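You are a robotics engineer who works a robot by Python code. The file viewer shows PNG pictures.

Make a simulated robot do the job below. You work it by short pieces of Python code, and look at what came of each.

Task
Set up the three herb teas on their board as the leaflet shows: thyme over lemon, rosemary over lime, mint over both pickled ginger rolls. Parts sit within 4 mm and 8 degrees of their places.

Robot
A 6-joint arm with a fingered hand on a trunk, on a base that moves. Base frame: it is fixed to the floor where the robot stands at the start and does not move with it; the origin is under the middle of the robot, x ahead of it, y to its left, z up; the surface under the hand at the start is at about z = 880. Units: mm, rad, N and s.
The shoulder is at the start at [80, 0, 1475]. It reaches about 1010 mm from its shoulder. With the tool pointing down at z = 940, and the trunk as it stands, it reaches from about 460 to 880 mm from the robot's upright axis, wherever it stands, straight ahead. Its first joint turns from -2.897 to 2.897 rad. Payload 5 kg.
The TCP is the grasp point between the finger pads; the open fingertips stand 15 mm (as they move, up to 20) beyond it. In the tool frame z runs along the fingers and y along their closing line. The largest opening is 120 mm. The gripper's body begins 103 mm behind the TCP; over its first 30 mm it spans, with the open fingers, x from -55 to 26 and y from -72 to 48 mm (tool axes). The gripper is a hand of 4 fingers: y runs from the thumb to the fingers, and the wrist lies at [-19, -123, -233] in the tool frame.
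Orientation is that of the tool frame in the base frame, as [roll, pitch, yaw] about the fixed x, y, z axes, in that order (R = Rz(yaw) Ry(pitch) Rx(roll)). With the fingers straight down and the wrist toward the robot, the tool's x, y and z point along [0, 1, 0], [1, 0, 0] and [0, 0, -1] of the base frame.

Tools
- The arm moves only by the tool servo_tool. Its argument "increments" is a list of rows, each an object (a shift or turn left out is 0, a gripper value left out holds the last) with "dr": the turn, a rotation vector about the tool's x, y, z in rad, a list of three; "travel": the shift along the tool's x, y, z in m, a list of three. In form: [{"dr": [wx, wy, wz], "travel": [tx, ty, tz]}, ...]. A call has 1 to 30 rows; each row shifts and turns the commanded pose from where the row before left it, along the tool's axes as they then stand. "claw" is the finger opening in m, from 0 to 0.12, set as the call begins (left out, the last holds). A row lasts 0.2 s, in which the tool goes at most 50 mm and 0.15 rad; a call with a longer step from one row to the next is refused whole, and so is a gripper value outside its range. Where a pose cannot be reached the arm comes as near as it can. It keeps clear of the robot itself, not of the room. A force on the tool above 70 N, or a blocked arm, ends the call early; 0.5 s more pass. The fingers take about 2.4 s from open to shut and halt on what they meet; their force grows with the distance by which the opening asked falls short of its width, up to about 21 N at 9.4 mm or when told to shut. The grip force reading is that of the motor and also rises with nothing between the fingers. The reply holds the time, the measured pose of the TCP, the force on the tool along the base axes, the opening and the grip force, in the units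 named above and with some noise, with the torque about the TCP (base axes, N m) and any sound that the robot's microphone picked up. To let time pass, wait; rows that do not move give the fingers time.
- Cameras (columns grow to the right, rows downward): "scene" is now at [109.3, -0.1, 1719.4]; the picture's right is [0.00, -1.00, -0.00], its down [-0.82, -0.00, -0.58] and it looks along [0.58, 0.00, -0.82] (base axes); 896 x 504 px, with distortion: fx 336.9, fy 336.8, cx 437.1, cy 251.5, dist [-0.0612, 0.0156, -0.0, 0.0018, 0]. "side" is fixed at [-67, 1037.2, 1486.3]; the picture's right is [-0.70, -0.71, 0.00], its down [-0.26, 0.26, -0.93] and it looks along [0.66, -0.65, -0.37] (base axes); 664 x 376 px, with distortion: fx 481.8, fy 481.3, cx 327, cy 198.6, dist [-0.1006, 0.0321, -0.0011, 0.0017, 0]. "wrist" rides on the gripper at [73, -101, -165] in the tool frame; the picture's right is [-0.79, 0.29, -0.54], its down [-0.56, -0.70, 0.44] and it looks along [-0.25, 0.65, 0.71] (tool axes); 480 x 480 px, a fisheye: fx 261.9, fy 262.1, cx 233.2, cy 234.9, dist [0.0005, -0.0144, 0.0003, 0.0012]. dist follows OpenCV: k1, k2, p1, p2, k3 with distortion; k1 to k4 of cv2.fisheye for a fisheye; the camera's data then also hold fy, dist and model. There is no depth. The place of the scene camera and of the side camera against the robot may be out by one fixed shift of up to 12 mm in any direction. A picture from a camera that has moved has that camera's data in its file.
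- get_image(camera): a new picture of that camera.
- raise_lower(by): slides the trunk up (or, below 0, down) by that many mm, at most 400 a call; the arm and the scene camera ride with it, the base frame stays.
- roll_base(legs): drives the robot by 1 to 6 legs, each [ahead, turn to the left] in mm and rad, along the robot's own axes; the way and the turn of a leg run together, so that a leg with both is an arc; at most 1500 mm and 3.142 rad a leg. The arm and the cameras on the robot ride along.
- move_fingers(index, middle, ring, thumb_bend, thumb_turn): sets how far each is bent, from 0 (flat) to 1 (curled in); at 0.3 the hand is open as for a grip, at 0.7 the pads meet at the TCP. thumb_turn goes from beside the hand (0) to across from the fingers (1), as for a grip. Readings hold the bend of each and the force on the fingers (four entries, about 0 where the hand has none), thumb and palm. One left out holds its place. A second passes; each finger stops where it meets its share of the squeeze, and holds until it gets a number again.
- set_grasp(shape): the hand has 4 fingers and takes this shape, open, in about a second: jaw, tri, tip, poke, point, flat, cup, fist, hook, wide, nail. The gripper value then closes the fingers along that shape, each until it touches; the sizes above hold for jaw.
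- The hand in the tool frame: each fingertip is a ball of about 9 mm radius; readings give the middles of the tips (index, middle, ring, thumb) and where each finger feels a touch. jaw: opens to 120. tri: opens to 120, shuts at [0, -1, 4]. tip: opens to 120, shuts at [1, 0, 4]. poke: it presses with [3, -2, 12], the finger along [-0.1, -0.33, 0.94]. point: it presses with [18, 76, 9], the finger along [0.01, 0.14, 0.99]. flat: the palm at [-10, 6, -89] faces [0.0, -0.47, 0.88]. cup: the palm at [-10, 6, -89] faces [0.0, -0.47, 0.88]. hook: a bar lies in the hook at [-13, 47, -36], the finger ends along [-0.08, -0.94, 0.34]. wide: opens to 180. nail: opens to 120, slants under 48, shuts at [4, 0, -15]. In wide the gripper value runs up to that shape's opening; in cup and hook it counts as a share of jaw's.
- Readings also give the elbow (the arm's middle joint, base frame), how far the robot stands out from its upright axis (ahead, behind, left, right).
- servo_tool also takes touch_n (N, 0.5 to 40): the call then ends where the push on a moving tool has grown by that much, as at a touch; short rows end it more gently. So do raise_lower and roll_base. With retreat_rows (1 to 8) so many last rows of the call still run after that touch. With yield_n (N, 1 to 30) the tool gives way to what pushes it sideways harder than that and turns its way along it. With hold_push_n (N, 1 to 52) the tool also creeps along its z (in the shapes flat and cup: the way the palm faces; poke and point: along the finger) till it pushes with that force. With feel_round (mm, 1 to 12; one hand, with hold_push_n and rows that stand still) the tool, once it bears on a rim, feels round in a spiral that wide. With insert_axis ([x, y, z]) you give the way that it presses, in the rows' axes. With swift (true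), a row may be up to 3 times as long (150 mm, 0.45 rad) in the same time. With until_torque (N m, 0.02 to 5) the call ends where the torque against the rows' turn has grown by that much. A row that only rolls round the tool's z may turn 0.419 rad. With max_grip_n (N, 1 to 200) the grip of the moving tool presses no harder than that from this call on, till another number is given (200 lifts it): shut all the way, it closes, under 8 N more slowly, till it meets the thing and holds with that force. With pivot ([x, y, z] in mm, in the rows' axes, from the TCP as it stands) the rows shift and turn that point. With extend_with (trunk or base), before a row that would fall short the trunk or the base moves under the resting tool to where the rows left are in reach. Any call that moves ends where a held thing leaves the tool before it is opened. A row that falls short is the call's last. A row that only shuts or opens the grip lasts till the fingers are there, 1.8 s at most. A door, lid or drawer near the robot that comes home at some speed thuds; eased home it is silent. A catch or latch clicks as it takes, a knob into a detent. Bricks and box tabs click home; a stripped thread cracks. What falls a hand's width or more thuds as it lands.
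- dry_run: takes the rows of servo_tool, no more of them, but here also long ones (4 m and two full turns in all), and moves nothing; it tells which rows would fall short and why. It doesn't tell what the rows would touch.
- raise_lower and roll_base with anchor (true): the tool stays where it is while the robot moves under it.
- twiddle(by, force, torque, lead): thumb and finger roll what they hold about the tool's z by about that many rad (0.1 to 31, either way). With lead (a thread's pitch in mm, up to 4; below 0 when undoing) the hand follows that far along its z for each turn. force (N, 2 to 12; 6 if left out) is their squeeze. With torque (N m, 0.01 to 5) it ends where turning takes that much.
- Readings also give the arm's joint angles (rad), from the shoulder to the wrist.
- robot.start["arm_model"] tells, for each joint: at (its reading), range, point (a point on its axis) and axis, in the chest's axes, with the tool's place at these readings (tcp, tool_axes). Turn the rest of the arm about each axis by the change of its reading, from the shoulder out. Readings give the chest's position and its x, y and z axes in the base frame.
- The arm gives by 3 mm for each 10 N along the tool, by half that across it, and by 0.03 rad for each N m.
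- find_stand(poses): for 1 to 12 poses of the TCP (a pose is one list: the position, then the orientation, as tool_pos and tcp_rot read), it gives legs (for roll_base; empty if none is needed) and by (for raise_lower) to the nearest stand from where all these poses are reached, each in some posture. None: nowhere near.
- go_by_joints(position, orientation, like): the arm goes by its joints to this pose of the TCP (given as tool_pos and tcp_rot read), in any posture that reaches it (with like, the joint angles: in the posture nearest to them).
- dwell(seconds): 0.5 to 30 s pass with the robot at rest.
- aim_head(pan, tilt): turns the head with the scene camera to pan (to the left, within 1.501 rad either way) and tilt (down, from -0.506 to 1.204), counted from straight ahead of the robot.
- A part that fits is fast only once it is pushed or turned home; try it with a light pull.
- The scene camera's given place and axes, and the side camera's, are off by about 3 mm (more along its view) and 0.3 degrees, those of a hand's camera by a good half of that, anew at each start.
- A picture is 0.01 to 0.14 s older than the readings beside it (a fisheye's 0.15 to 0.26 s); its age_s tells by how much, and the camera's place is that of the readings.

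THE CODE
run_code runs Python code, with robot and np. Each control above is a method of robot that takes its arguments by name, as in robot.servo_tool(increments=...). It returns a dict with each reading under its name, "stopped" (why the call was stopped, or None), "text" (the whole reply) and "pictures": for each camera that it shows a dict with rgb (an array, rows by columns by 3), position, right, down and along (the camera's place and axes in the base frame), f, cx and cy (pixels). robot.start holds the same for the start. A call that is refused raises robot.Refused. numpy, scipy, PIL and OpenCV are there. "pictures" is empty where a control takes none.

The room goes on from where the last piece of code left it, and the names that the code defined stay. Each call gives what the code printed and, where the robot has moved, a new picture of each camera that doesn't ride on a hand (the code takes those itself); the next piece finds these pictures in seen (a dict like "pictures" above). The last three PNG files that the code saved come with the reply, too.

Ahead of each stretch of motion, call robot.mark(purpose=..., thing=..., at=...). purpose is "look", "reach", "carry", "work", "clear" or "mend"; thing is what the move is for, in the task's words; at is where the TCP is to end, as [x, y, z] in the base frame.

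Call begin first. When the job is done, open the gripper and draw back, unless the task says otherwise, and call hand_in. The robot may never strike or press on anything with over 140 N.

Request:
begin()

```text
The code runs in /workdir/runs/start0.
time_s: 0.0
tool_pos: [495.0, -557.3, 1192.1]
tcp_rot: [-3.14, 0.001, 1.571]
contact_force: [-0.9, 0.5, 0.2]
torque: [0.01, 0.01, -0.01]
opening: 119.5
gripper_force: 0.1
shape: jaw
bend: [0.3, 0.3, 0.3, 0.3, 0.97]
finger forces: [0.1, 0.0, 0.1, 0.1, 0.1, 0.1]
fingertips: [[7.6, 68.1, 4.1], [-13.7, 69.2, 4.9], [-36.0, 69.6, 0.2], [0.8, -69.7, 1.9]]
joint angles: [1.101, 0.918, 0.0, 1.271, 0.586, -1.813, -0.846]
elbow: [235.2, -311.0, 1258.6]
trunk travel left (down, up): [-755.0, 85.0]
robot x, y, heading: [-0.5, 0.7, 0.001]
stands out: [588.0, 296.0, 338.0, 632.0]
chest position: [0.5, -0.5, 1475.6]
chest axes: [[1.0, 0.0, -0.0001], [0.0, 1.0, 0.0002], [0.0001, -0.0002, 1.0]]
head pan, tilt: [0.003, 0.958]
at 0 s; pictures: scene, side
```

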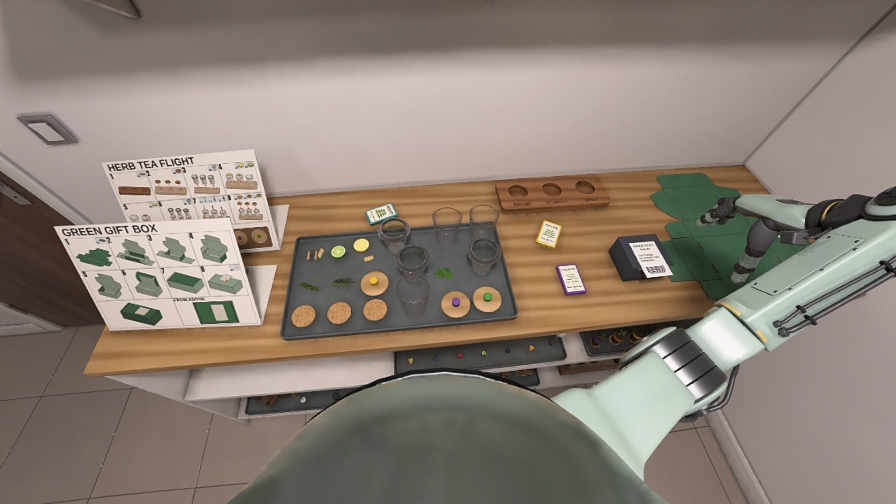

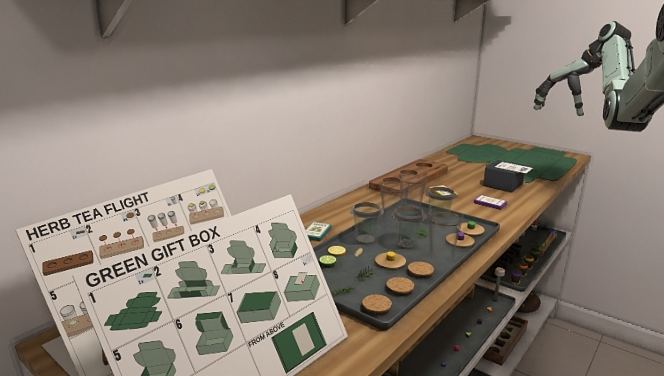

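```python
from PIL import Image
import cv2, json
print(robot.start.keys())
for k,v in robot.start.items():
    if k not in('pictures','text'): print(k, v)
p=robot.get_image(camera='scene')
print(p.keys())
for k,v in p['pictures']['scene'].items():
    if k!='rgb': print(k,v)
def crop(img,box,s,name):
    im=Image.fromarray(img).crop(box)
    im=im.resize((int(im.width*s),int(im.height*s)),Image.LANCZOS)
    im.save(name)
sc=p['pictures']['scene']['rgb']
crop(sc,(90,140,300,270),6,'a.png')
crop(sc,(270,165,630,345),4,'b.png')
sd=robot.get_image(camera='side')['pictures']['side']['rgb']
crop(sd,(0,160,260,376),5,'c.png')
```

```text
dict_keys(['stopped', 'text', 'time_s', 'tool_pos', 'tcp_rot', 'contact_force', 'torque', 'opening', 'gripper_force', 'shape', 'bend', 'finger forces', 'fingertips', 'joint angles', 'elbow', 'trunk travel left (down, up)', 'robot x, y, heading', 'stands out', 'chest position', 'chest axes', 'head pan, tilt', 'pictures', 'arm_model'])
stopped None
time_s 0.0
tool_pos [495.0, -557.3, 1192.1]
tcp_rot [-3.14, 0.001, 1.571]
contact_force [-0.9, 0.5, 0.2]
torque [0.01, 0.01, -0.01]
opening 119.5
gripper_force 0.1
shape jaw
bend [0.3, 0.3, 0.3, 0.3, 0.97]
finger forces [0.1, 0.0, 0.1, 0.1, 0.1, 0.1]
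fingertips [[7.6, 68.1, 4.1], [-13.7, 69.2, 4.9], [-36.0, 69.6, 0.2], [0.8, -69.7, 1.9]]
joint angles [1.101, 0.918, 0.0, 1.271, 0.586, -1.813, -0.846]
elbow [235.2, -311.0, 1258.6]
trunk travel left (down, up) [-755.0, 85.0]
robot x, y, heading [-0.5, 0.7, 0.001]
stands out [588.0, 296.0, 338.0, 632.0]
chest position [0.5, -0.5, 1475.6]
chest axes [[1.0, 0.0, -0.0001], [0.0, 1.0, 0.0002], [0.0001, -0.0002, 1.0]]
head pan, tilt [0.003, 0.958]
arm_model {'at': [1.1006, 0.91892, 0.0, 1.2699, 0.58556, -1.81357, -0.84596], 'range': [[-2.86234, 2.86234], [-1.15192, 2.16421], [0.0, 0.0], [0.03491, 2.56563], [-2.86234, 2.86234], [-2.00713, 2.00713], [-3.00197, 3.00197]], 'point': [[79.9, 0.3, 105.1], [79.9, 0.3, 0.1], [123.9, -86.3, -74.0], [237.1, -309.2, -216.1], [287.4, -408.2, -184.6], [372.8, -576.1, -50.6], [414.9, -576.1, -106.5]], 'axis': [[0.0001, -0.0002, -1.0], [-0.8915, -0.453, 0.0], [0.0, 0.0, 0.0], [-0.8915, -0.453, 0.0], [0.3691, -0.7265, 0.5796], [-0.5978, -0.6631, -0.4504], [0.6019, -0.0003, -0.7986]], 'slides': [False, False, False, False, False, False, False], 'tcp': [495.7, -556.7, -283.6], 'tool_axes': [[0.0001, 1.0, -0.0003], [1.0, -0.0001, 0.0001], [0.0001, -0.0003, -1.0]]}
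dict_keys(['stopped', 'text', 'taken', 'pictures'])
position [ 1.0930e+02 -1.0000e-01  1.7194e+03]
right [ 4.e-03 -1.e+00 -2.e-04]
down [-0.8179 -0.0031 -0.5753]
along [ 0.5753  0.0025 -0.8179]
f 336.9
cx 437.1
cy 251.5
fy 336.8
dist [-0.0612  0.0156 -0.      0.0018  0.    ]
model radial
age_s 0.032
at 0 s; pictures: a.png, b.png, c.png
```

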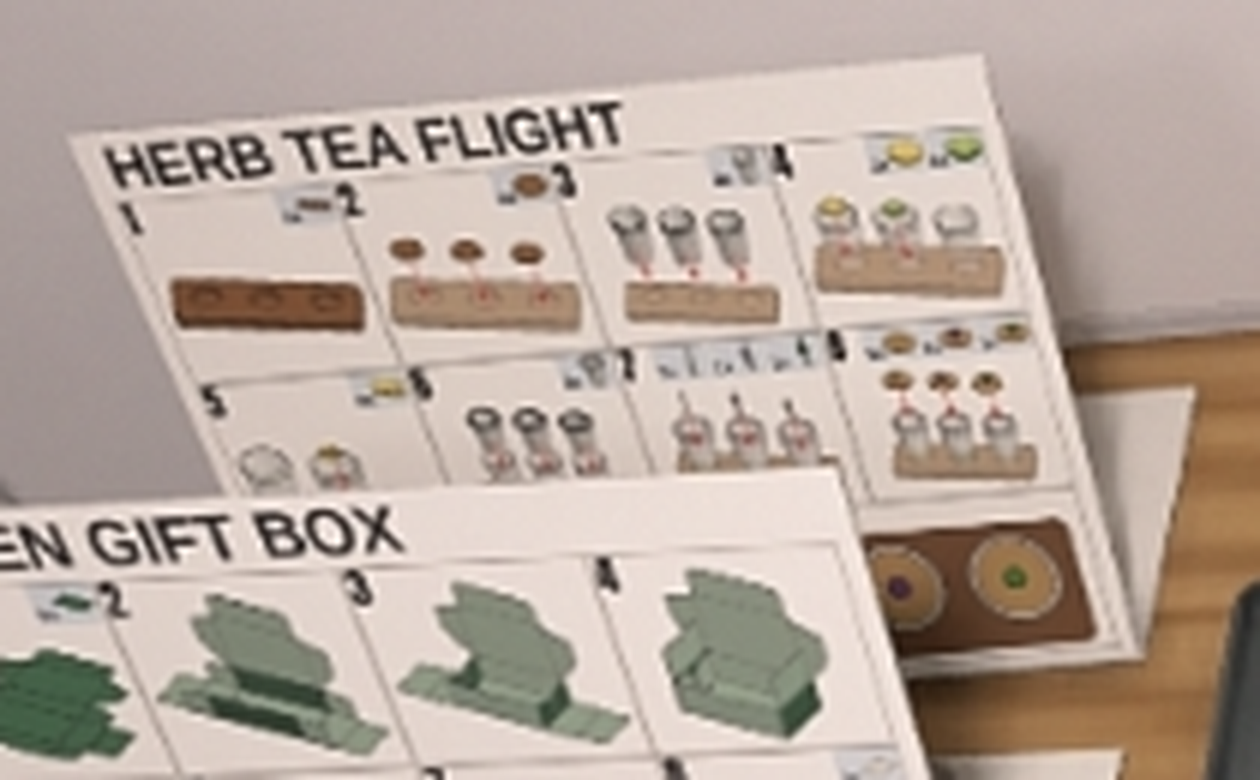

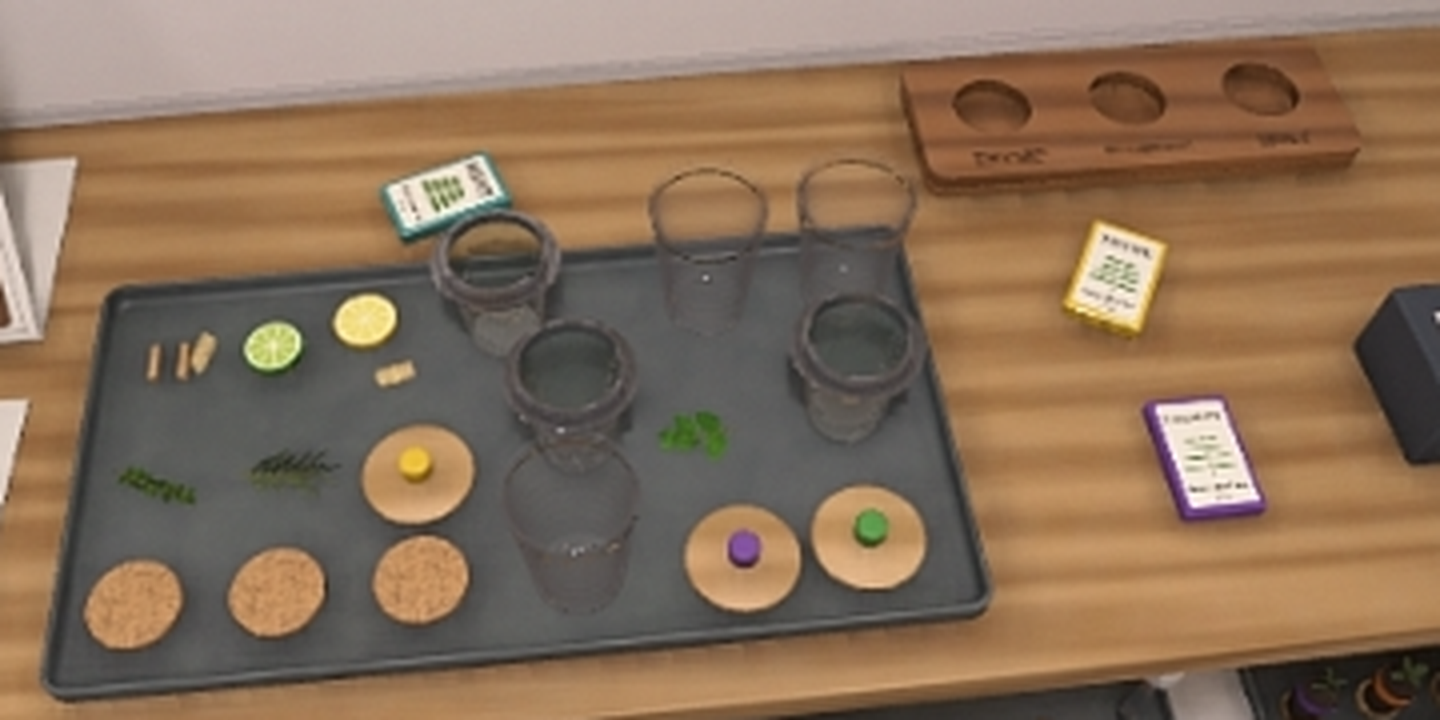

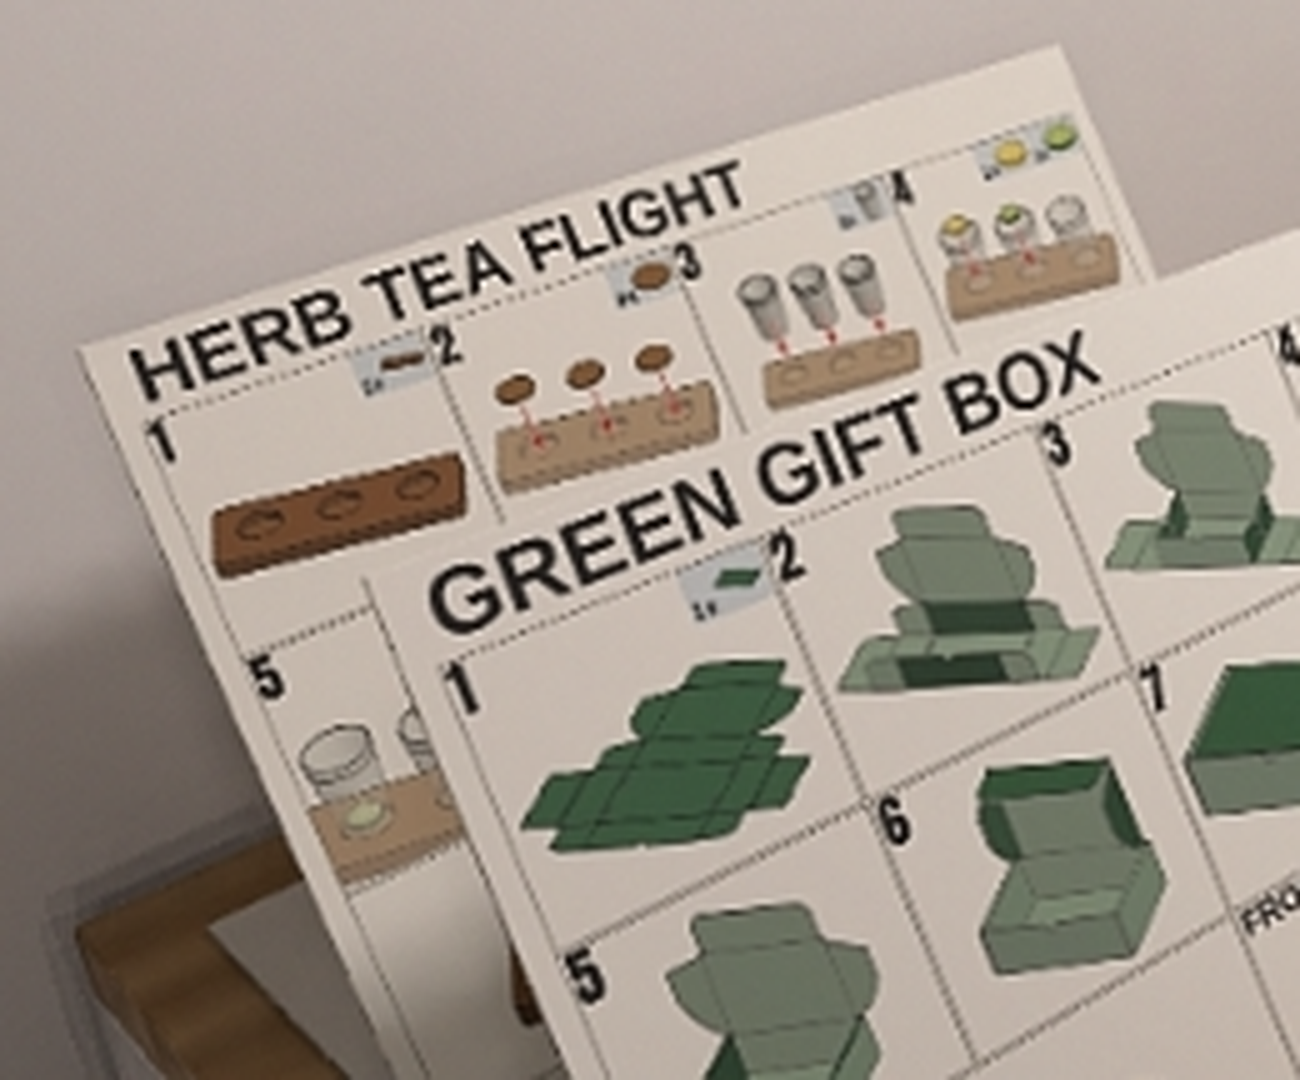

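```python
from scipy.spatial.transform import Rotation as Rot
def grab(cam,n=1):
    ims=[];c=None
    for i in range(n):
        c=robot.get_image(camera=cam)['pictures'][cam]
        ims.append(c['rgb'].astype(np.float32))
    c=dict(c); c['rgb']=np.clip(np.mean(ims,0)+0.5,0,255).astype(np.uint8); c['rgbf']=np.mean(ims,0)
    return c
def Kof(c): return np.array([[c['f'],0,c['cx']],[0,c.get('fy',c['f']),c['cy']],[0,0,1.]])
def Rof(c): return np.array([c['right'],c['down'],c['along']],float)
def proj(c,P):
    P=np.asarray(P,float); sh=P.shape[:-1]
    Q=(P.reshape(-1,3)-np.array(c['position']))@Rof(c).T
    d=np.array(c['dist'],float)
    if c['model']=='radial':
        x=Q[:,0]/Q[:,2];y=Q[:,1]/Q[:,2];r2=x*x+y*y
        k=1+d[0]*r2+d[1]*r2**2+d[4]*r2**3
        xd=x*k+2*d[2]*x*y+d[3]*(r2+2*x*x); yd=y*k+d[2]*(r2+2*y*y)+2*d[3]*x*y
    else:
        r=np.hypot(Q[:,0],Q[:,1])+1e-12; th=np.arctan2(r,Q[:,2])
        td=th*(1+d[0]*th**2+d[1]*th**4+d[2]*th**6+d[3]*th**8)
        xd=Q[:,0]/r*td; yd=Q[:,1]/r*td
    return np.stack([c['f']*xd+c['cx'],c['fy']*yd+c['cy']],-1).reshape(sh+(2,))
def ray(c,uv):
    uv=np.asarray(uv,float).reshape(-1,1,2)
    if c['model']=='radial':
        n=cv2.undistortPointsIter(uv,Kof(c),np.array(c['dist'],float),None,None,(cv2.TERM_CRITERIA_COUNT|cv2.TERM_CRITERIA_EPS,50,1e-9)).reshape(-1,2)
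        d=np.c_[n,np.ones(len(n))]
    else:
        u=uv.reshape(-1,2); xd=(u[:,0]-c['cx'])/c['f']; yd=(u[:,1]-c['cy'])/c['fy']; td=np.hypot(xd,yd)+1e-12; th=td.copy(); k=c['dist']
        for i in range(20): th=td/(1+k[0]*th**2+k[1]*th**4+k[2]*th**6+k[3]*th**8)
        d=np.c_[xd/td*np.sin(th),yd/td*np.sin(th),np.cos(th)]
    d=d@Rof(c); d/=np.linalg.norm(d,axis=1)[:,None]
    return d
def onz(c,uv,z):
    d=ray(c,uv); p=np.array(c['position'],float)
    return np.squeeze(p+d*((z-p[2])/d[:,2])[:,None])
def tri(obs):
    A=np.zeros((3,3));b=np.zeros(3)
    L=[]
    for c,uv in obs:
        d=ray(c,uv)[0];M=np.eye(3)-np.outer(d,d);A+=M;b+=M@np.array(c['position']);L.append((M,np.array(c['position'])))
    X=np.linalg.solve(A,b)
    return X,[round(float(np.linalg.norm(M@(X-p))),1) for M,p in L]
def ortho(c,x0,x1,y0,y1,z,s,name=None,grid=50):
    # image: up=+x, left=+y
    xs=x1-(np.arange(int((x1-x0)*s))+.5)/s; ys=y1-(np.arange(int((y1-y0)*s))+.5)/s
    X,Y=np.meshgrid(xs,ys,indexing='ij')
    uv=proj(c,np.stack([X,Y,np.full_like(X,z)],-1)).astype(np.float32)
    im=cv2.remap(c['rgb'],uv[...,0],uv[...,1],cv2.INTER_CUBIC)
    if name:
        o=im.copy()
        if grid:
            for x in range(int(np.ceil(x0/grid))*grid,int(x1)+1,grid):
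                r=int((x1-x)*s); cv2.line(o,(0,r),(12,r),(255,0,0),1); cv2.putText(o,str(x),(14,r+4),0,0.45,(255,0,0),1)
                for y in range(int(np.ceil(y0/grid))*grid,int(y1)+1,grid):
                    cv2.drawMarker(o,(int((y1-y)*s),r),(0,255,255),cv2.MARKER_CROSS,5,1)
            for y in range(int(np.ceil(y0/grid))*grid,int(y1)+1,grid):
                q=int((y1-y)*s); cv2.line(o,(q,0),(q,12),(255,0,0),1); cv2.putText(o,str(y),(q-14,26),0,0.45,(255,0,0),1)
        Image.fromarray(o).save(name)
    return im
S0=grab('scene',16); D0=grab('side',16); W0=grab('wrist',4)
ortho(S0,300,950,-600,500,880,1.4,'a.png')
crop(D0['rgb'],(300,150,560,340),5.5,'b.png')
crop(W0['rgb'],(0,0,480,480),2,'c.png')
print({k:v for k,v in W0.items() if 'rgb' not in k})
```

```text
{'position': array([ 395.4, -484.6, 1355.4]), 'right': array([ 0.2881, -0.7889,  0.5428]), 'down': array([-0.7005, -0.5601, -0.4423]), 'along': array([ 0.653 , -0.2528, -0.7139]), 'f': 261.9, 'cx': 233.2, 'cy': 234.9, 'fy': 262.1, 'dist': array([ 0.0005, -0.0144,  0.0003,  0.0012]), 'model': 'fisheye', 'age_s': 0.242}
at 0 s; pictures: a.png, b.png, c.png
```

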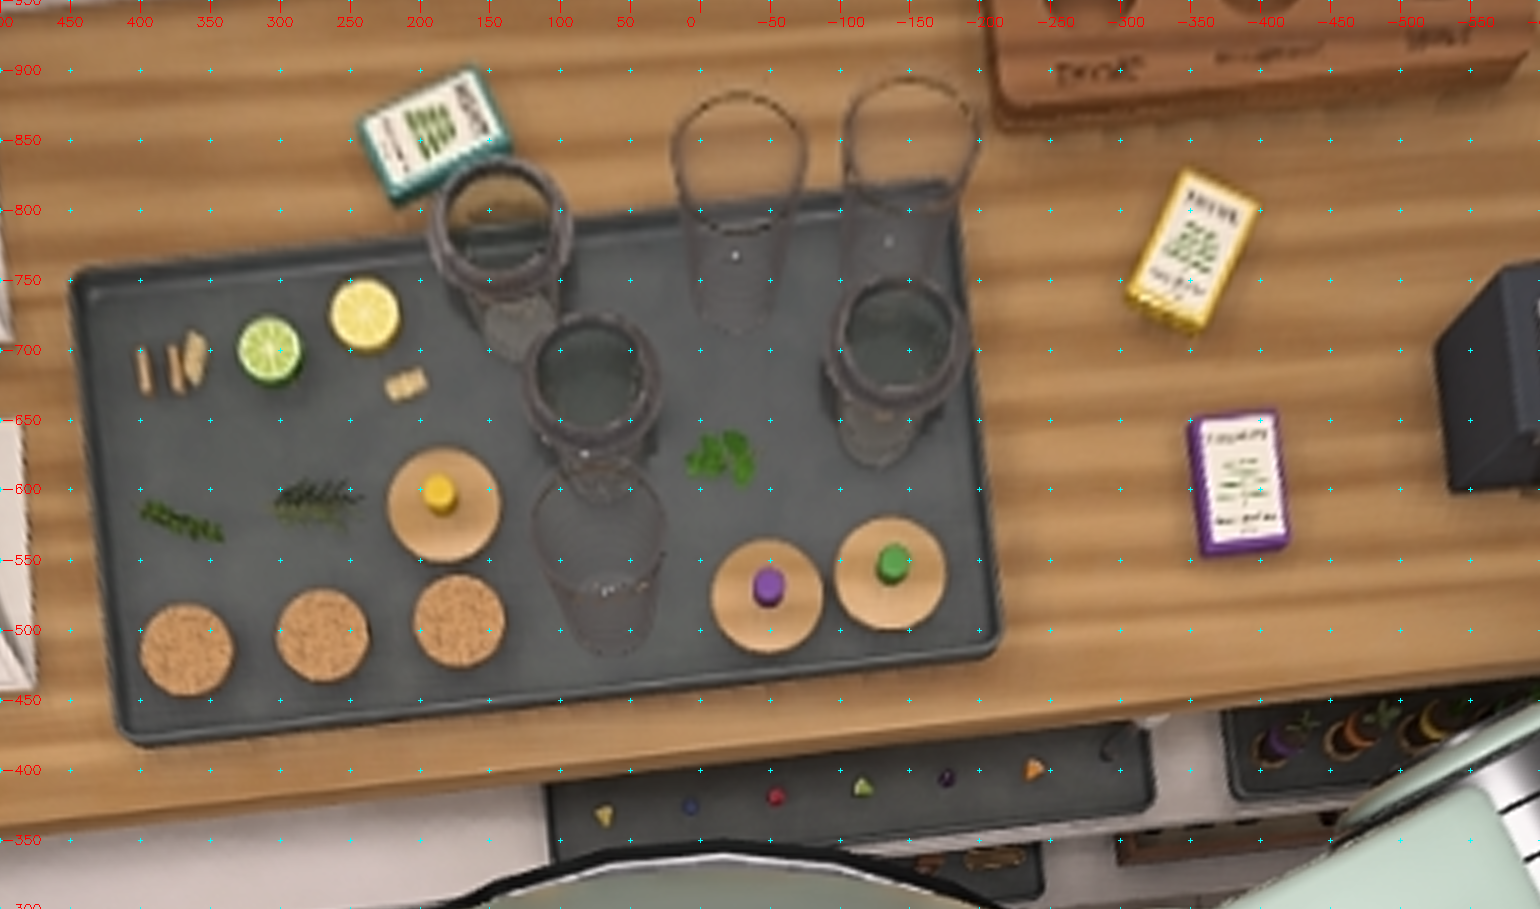

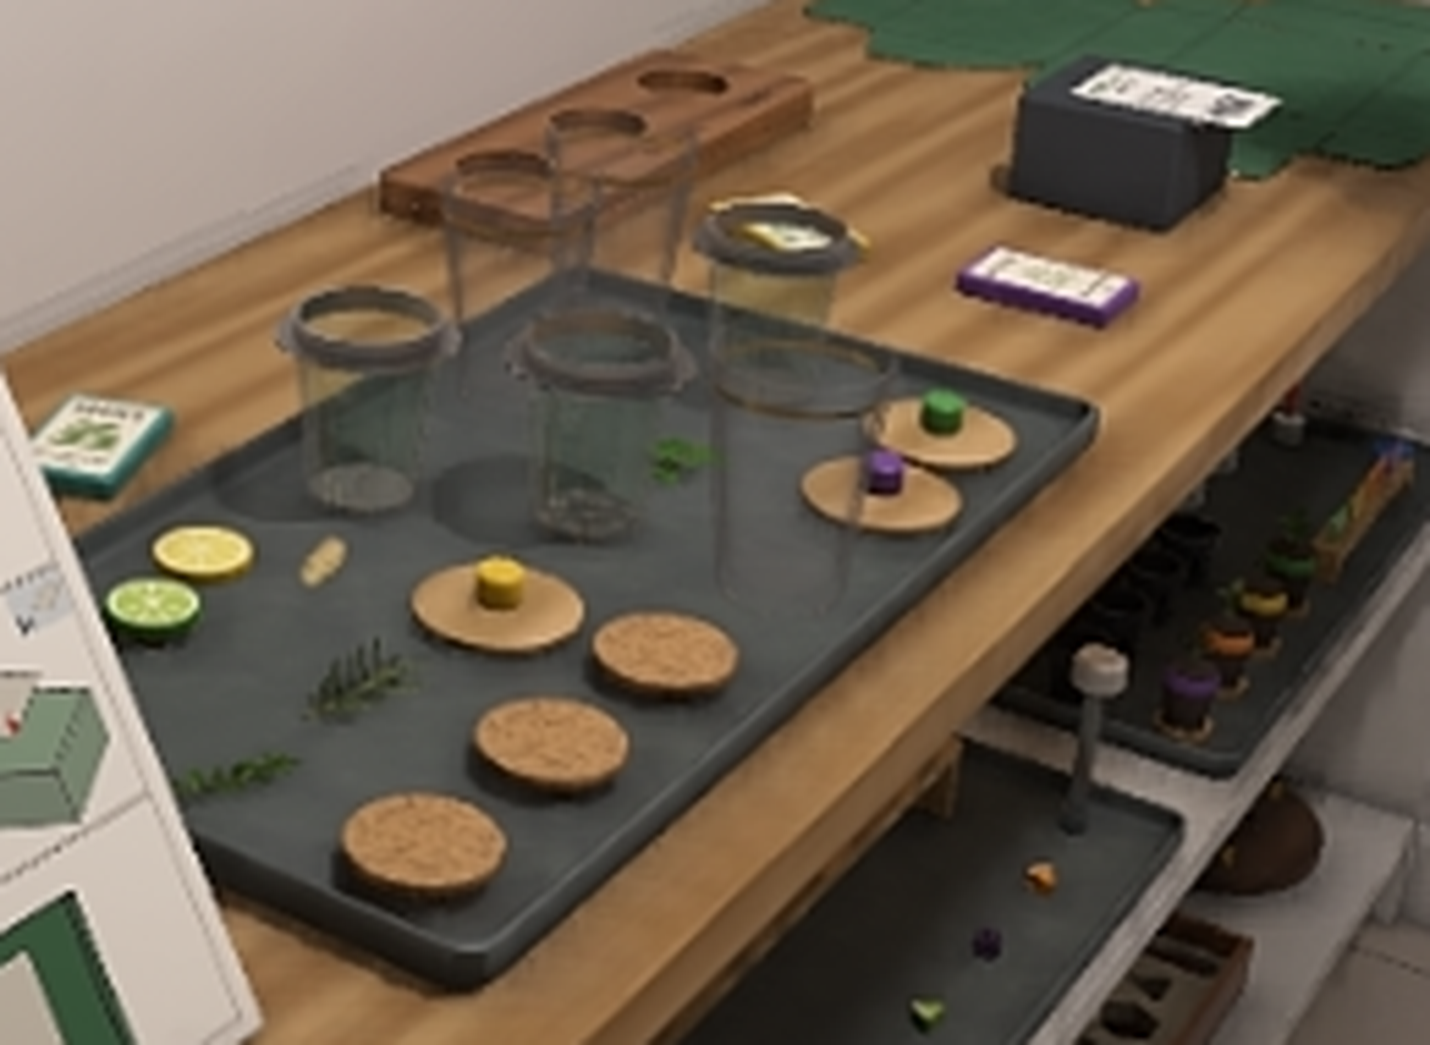

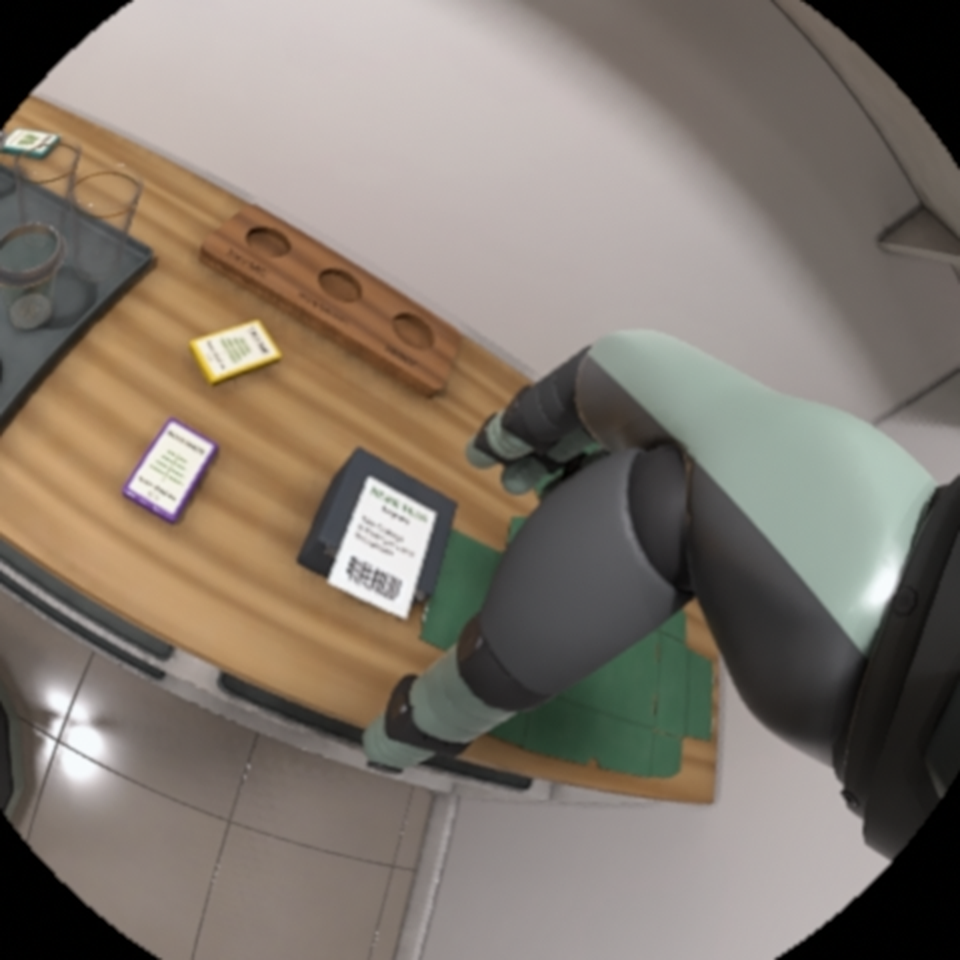

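```python
ortho(S0,800,1080,-640,-150,910,3,'a.png')
ortho(W0,800,1080,-640,-150,910,3,'b.png')
ortho(D0,800,1080,-640,-150,910,3,'c.png')
```

```text
at 0 s; pictures: a.png, b.png, c.png
```

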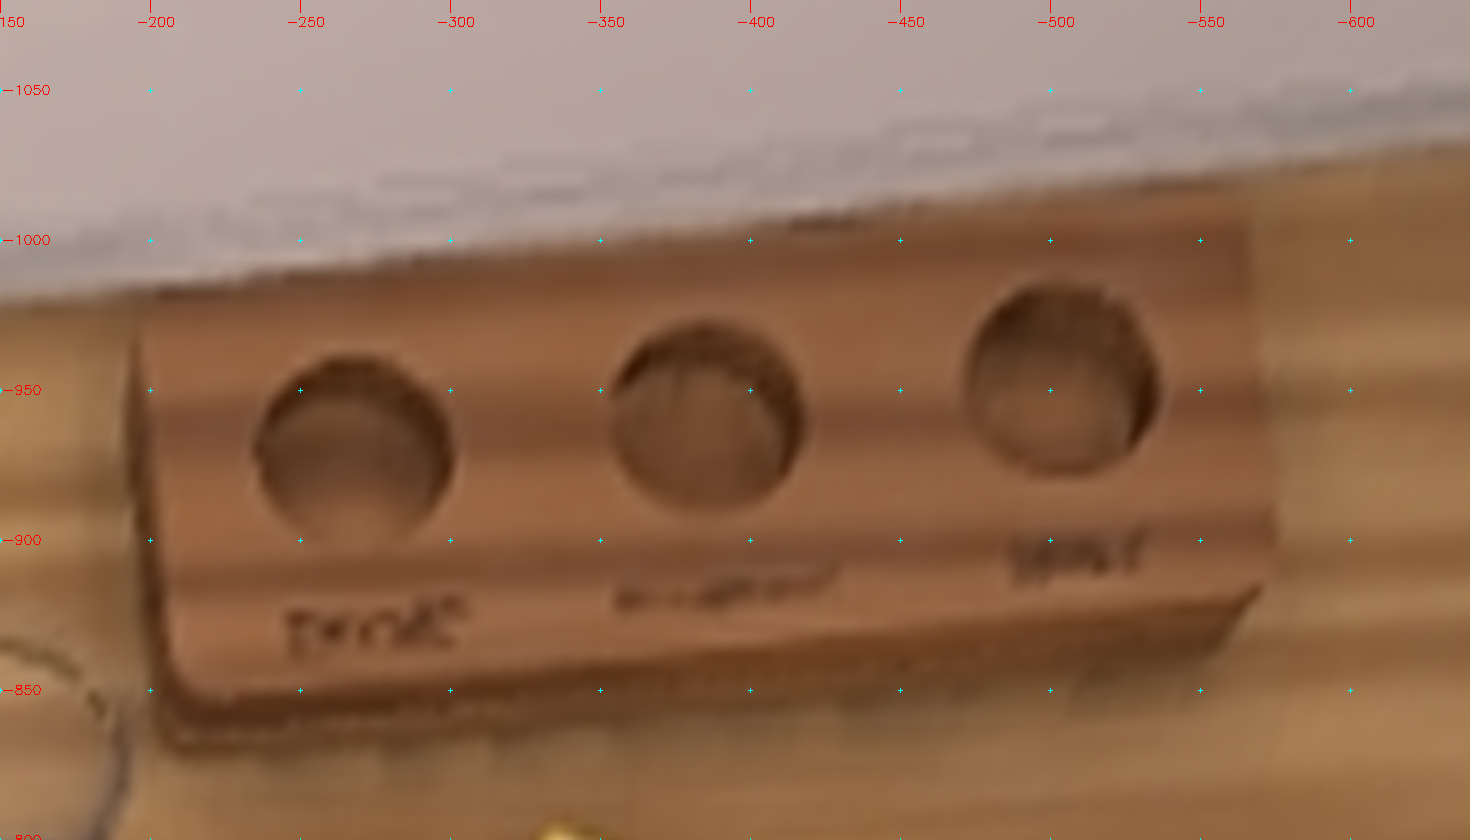

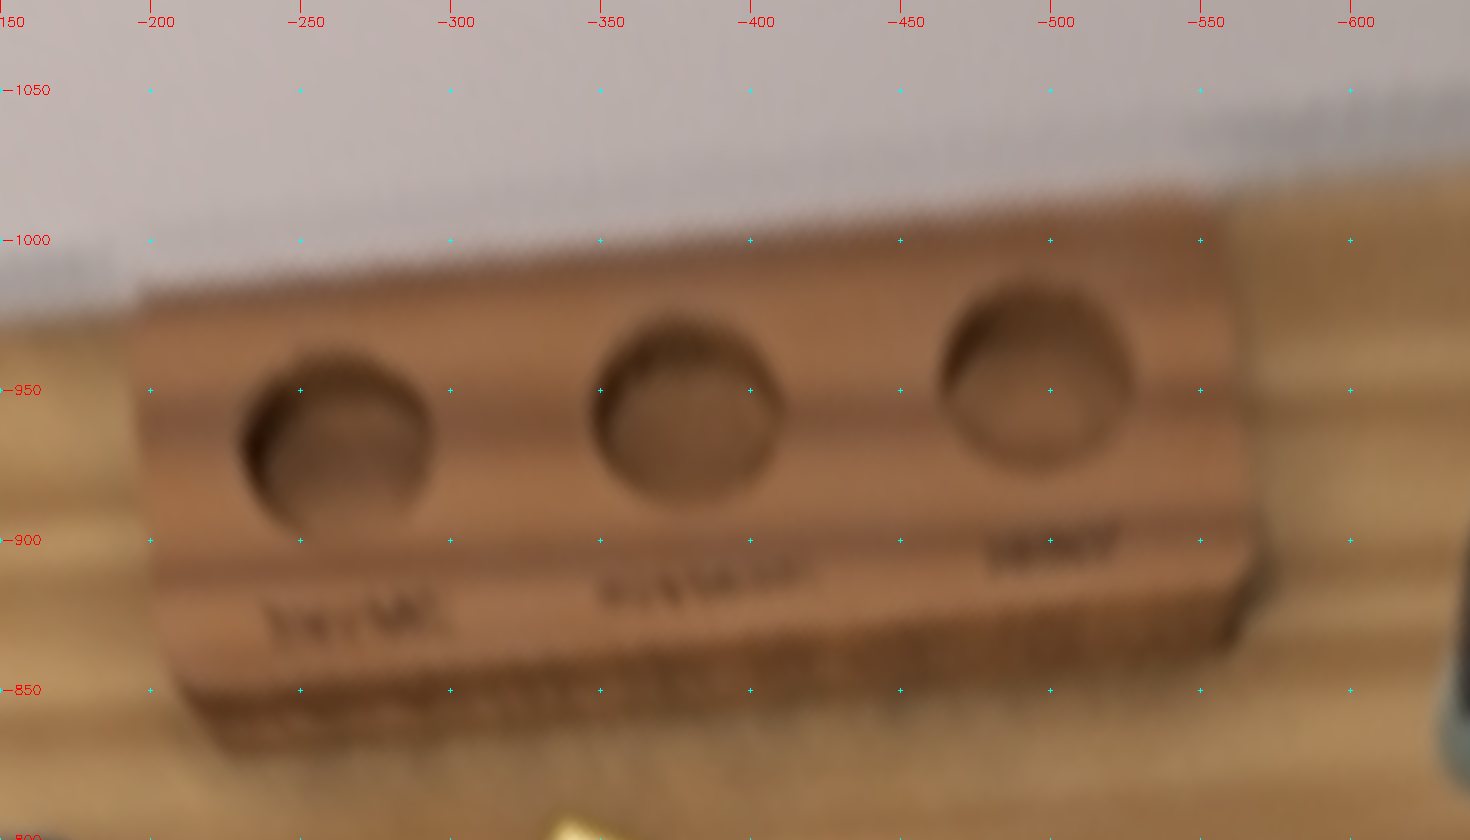

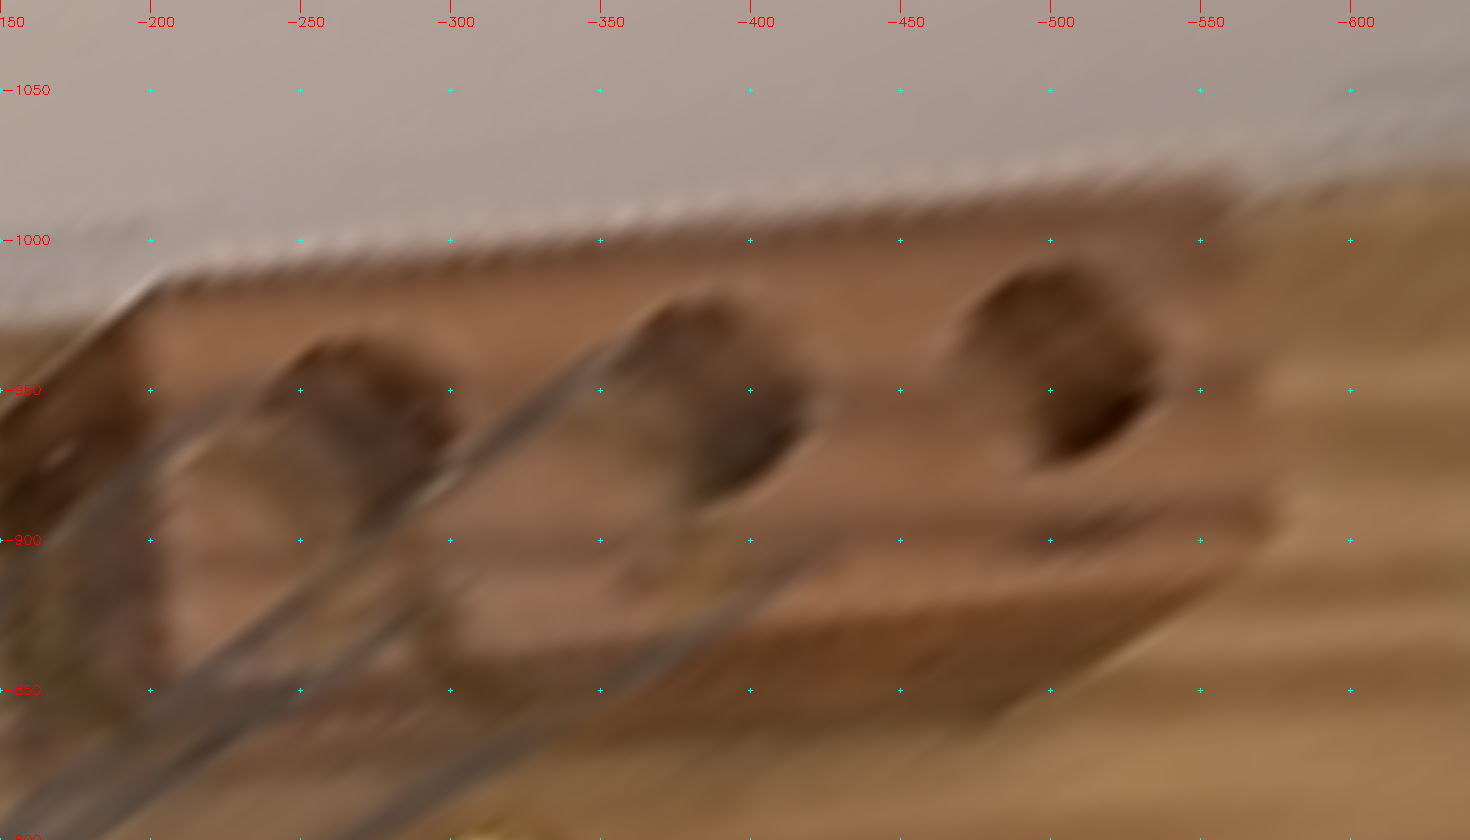

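```python
# leaflet rectification (undistorted homography)
def und(c,uv):
    d=ray(c,uv)@Rof(c).T; return d[:,:2]/d[:,2:]
def rectq(c,quad,W,H,name=None,pad=0):
    n=und(c,quad).astype(np.float32)
    Hm=cv2.getPerspectiveTransform(np.float32([[0,0],[W,0],[W,H],[0,H]]),n)
    U,V=np.meshgrid(np.arange(-pad,W+pad),np.arange(-pad,H+pad))
    q=np.stack([U,V,np.ones_like(U)],-1)@Hm.T; q=q/q[...,2:]
    P=q@Rof(c)*100+np.array(c['position'])
    uv=proj(c,P).astype(np.float32)
    im=cv2.remap(c['rgb'],uv[...,0],uv[...,1],cv2.INTER_LANCZOS4)
    if name: Image.fromarray(im).save(name)
    return im
im=rectq(S0,[(101,162),(253.5,148.5),(280,249),(143,262)],1400,1000)
g=cv2.GaussianBlur(im,(0,0),6); Image.fromarray(cv2.addWeighted(im,1.8,g,-0.8,0)).save('a.png')
AM=robot.start['arm_model']
Q0=np.array(AM['at']);PT=np.array(AM['point']);AX=np.array(AM['axis']);AX=AX/np.maximum(np.linalg.norm(AX,axis=1)[:,None],1e-9)
RNG=np.array(AM['range']);TCP0=np.array(AM['tcp']);RT0=np.array(AM['tool_axes']).T
def rv(v): return cv2.Rodrigues(np.asarray(v,float))[0]
def fk(q):
    R=np.eye(3);t=np.zeros(3);pts=[];axs=[]
    for i in range(7):
        p=R@PT[i]+t;a=R@AX[i];pts.append(p);axs.append(a)
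        if i==2: continue
        Ri=rv(a*(q[i]-Q0[i])); R=Ri@R; t=Ri@(t-p)+p
    return R@TCP0+t,R@RT0,np.array(pts),np.array(axs)
def ik(p,R,q,it=60):
    q=np.array(q,float);idx=[0,1,3,4,5,6]
    for k in range(it):
        tp,tR,pts,axs=fk(q)
        e=np.r_[p-tp,200*Rot.from_matrix(R@tR.T).as_rotvec()]
        if np.linalg.norm(e)<0.05: break
        J=np.array([np.r_[np.cross(axs[i],tp-pts[i]),200*axs[i]] for i in idx]).T
        dq=J.T@np.linalg.solve(J@J.T+25*np.eye(6),e)
        dq*=min(1,0.3/np.abs(dq).max())
        q[idx]+=dq; q=np.clip(q,RNG[:,0],RNG[:,1])
    return q,np.linalg.norm(e)
def Rdown(a):
    # tool z down, tool y (thumb->fingers) at heading a (rad)
    y=np.array([np.cos(a),np.sin(a),0]);z=np.array([0,0,-1.]);return np.c_[np.cross(y,z),y,z]
def rpy(R): return Rot.from_matrix(R).as_euler('xyz').tolist()
print(Rdown(0))
for q in ([0,0,0,0.035,0,0,0],[0,1.57,0,0.035,0,0,0]):
    print(np.round(fk(q)[2]),np.round(fk(q)[0]))
D=np.deg2rad
poses=[[959,-498,915]+rpy(Rdown(D(-15))),[935,-263,915]+rpy(Rdown(D(0))),[959,-498,1130]+rpy(Rdown(D(-15))),[485,367,897]+rpy(Rdown(D(50))),[695,362,897]+rpy(Rdown(D(45))),[540,-135,905]+rpy(Rdown(0))]
print(robot.find_stand(poses=poses))
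print(robot.find_stand(poses=poses[:3]))
for uv in [(0,345),(8,365),(11,385),(8,400),(0,410)]:
    print([np.round(onz(W0,uv,z)) for z in (100,200,300,400)])
```

```text
[[-0.  1.  0.]
 [ 1.  0.  0.]
 [ 0.  0. -1.]]
[[  80.    0.  105.]
 [  80.    0.    0.]
 [  80.    0. -122.]
 [ 119.    0. -407.]
 [  84.    0. -517.]
 [  92.    0. -748.]
 [  94.    0. -818.]] [   59.    20. -1009.]
[[ 80.   0. 105.]
 [ 80.   0.   0.]
 [202.   0.   0.]
 [487.   0.  38.]
 [597.   0.   4.]
 [828.   0.  11.]
 [898.   0.  14.]] [1089.   20.  -22.]
{'stopped': None, 'text': 'legs: None\nby: None', 'legs': None, 'by': None, 'pictures': {}}
{'stopped': None, 'text': 'legs: [[0.0, -1.19], [403.9, 0.0], [0.0, 1.19]]\nby: -200.0', 'legs': [[0.0, -1.19], [403.9, 0.0], [0.0, 1.19]], 'by': -200.0, 'pictures': {}}
[array([ 245., -142.,  100.]), array([ 257., -170.,  200.]), array([ 269., -197.,  300.]), array([ 281., -224.,  400.])]
[array([ 192., -218.,  100.]), array([ 208., -239.,  200.]), array([ 224., -261.,  300.]), array([ 240., -282.,  400.])]
[array([ 119., -269.,  100.]), array([ 141., -287.,  200.]), array([ 163., -304.,  300.]), array([ 185., -321.,  400.])]
[array([  45., -285.,  100.]), array([  73., -301.,  200.]), array([ 101., -317.,  300.]), array([ 129., -332.,  400.])]
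[array([ -27., -269.,  100.]), array([   7., -286.,  200.]), array([  41., -303.,  300.]), array([  74., -321.,  400.])]
at 0 s; pictures: scene, side, a.png
```

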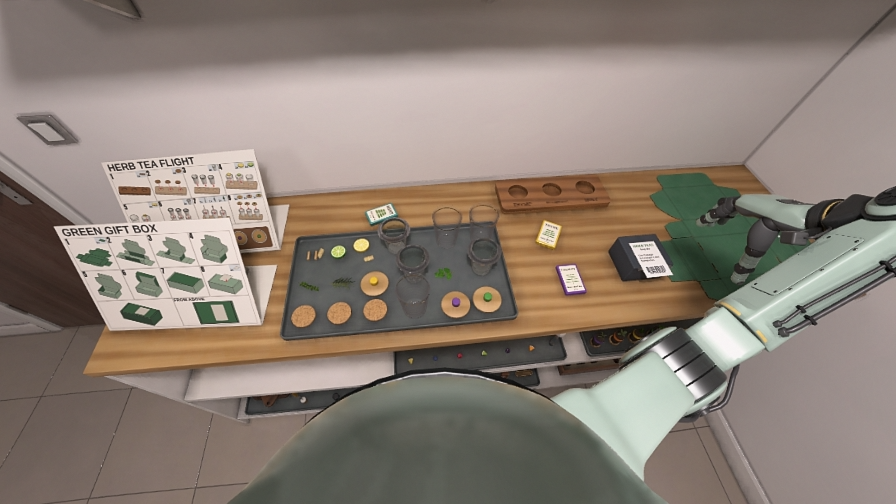

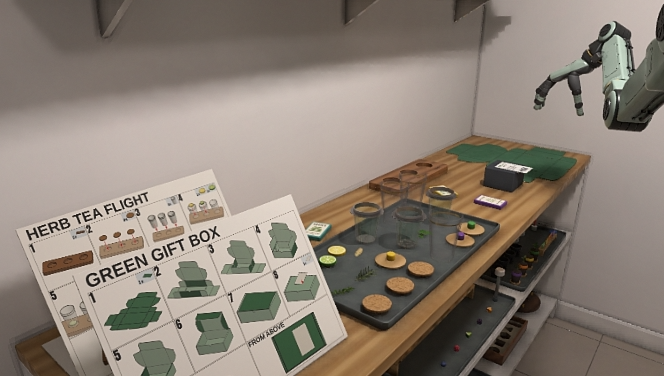

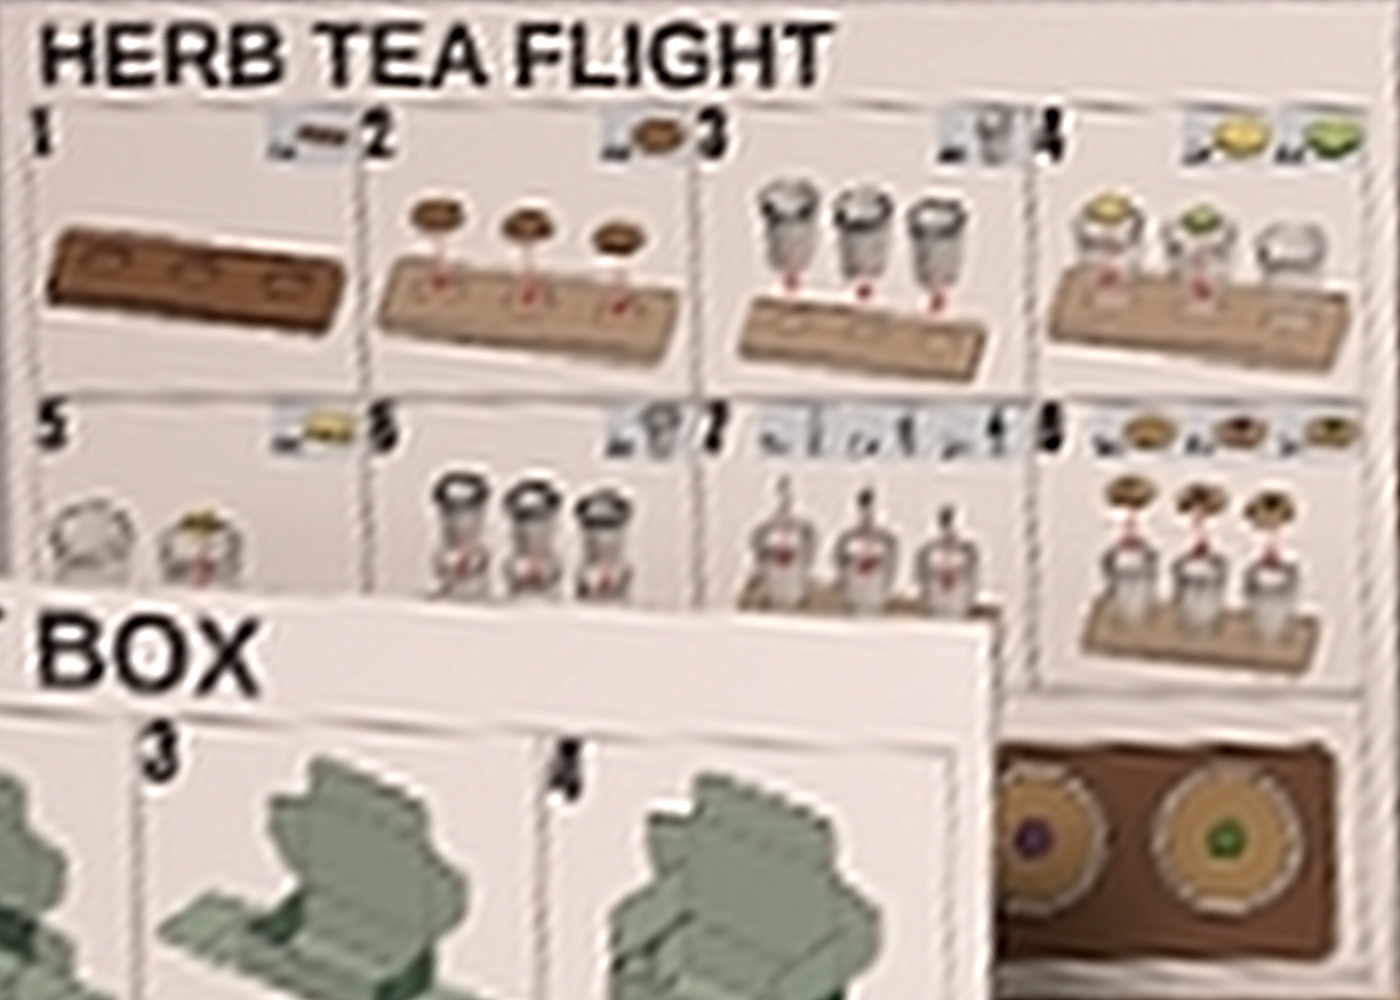

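```python
W0=grab('wrist',12)
def gam(im,g=0.6): return (255*(im/255.)**g).astype(np.uint8)
crop(gam(W0['rgb']),(0,240,240,480),5,'a.png')
crop(gam(S0['rgb']),(60,300,800,504),2,'b.png')
crop(gam(D0['rgb']),(380,0,664,376),3,'c.png')
```

```text
at 0 s; pictures: a.png, b.png, c.png
```

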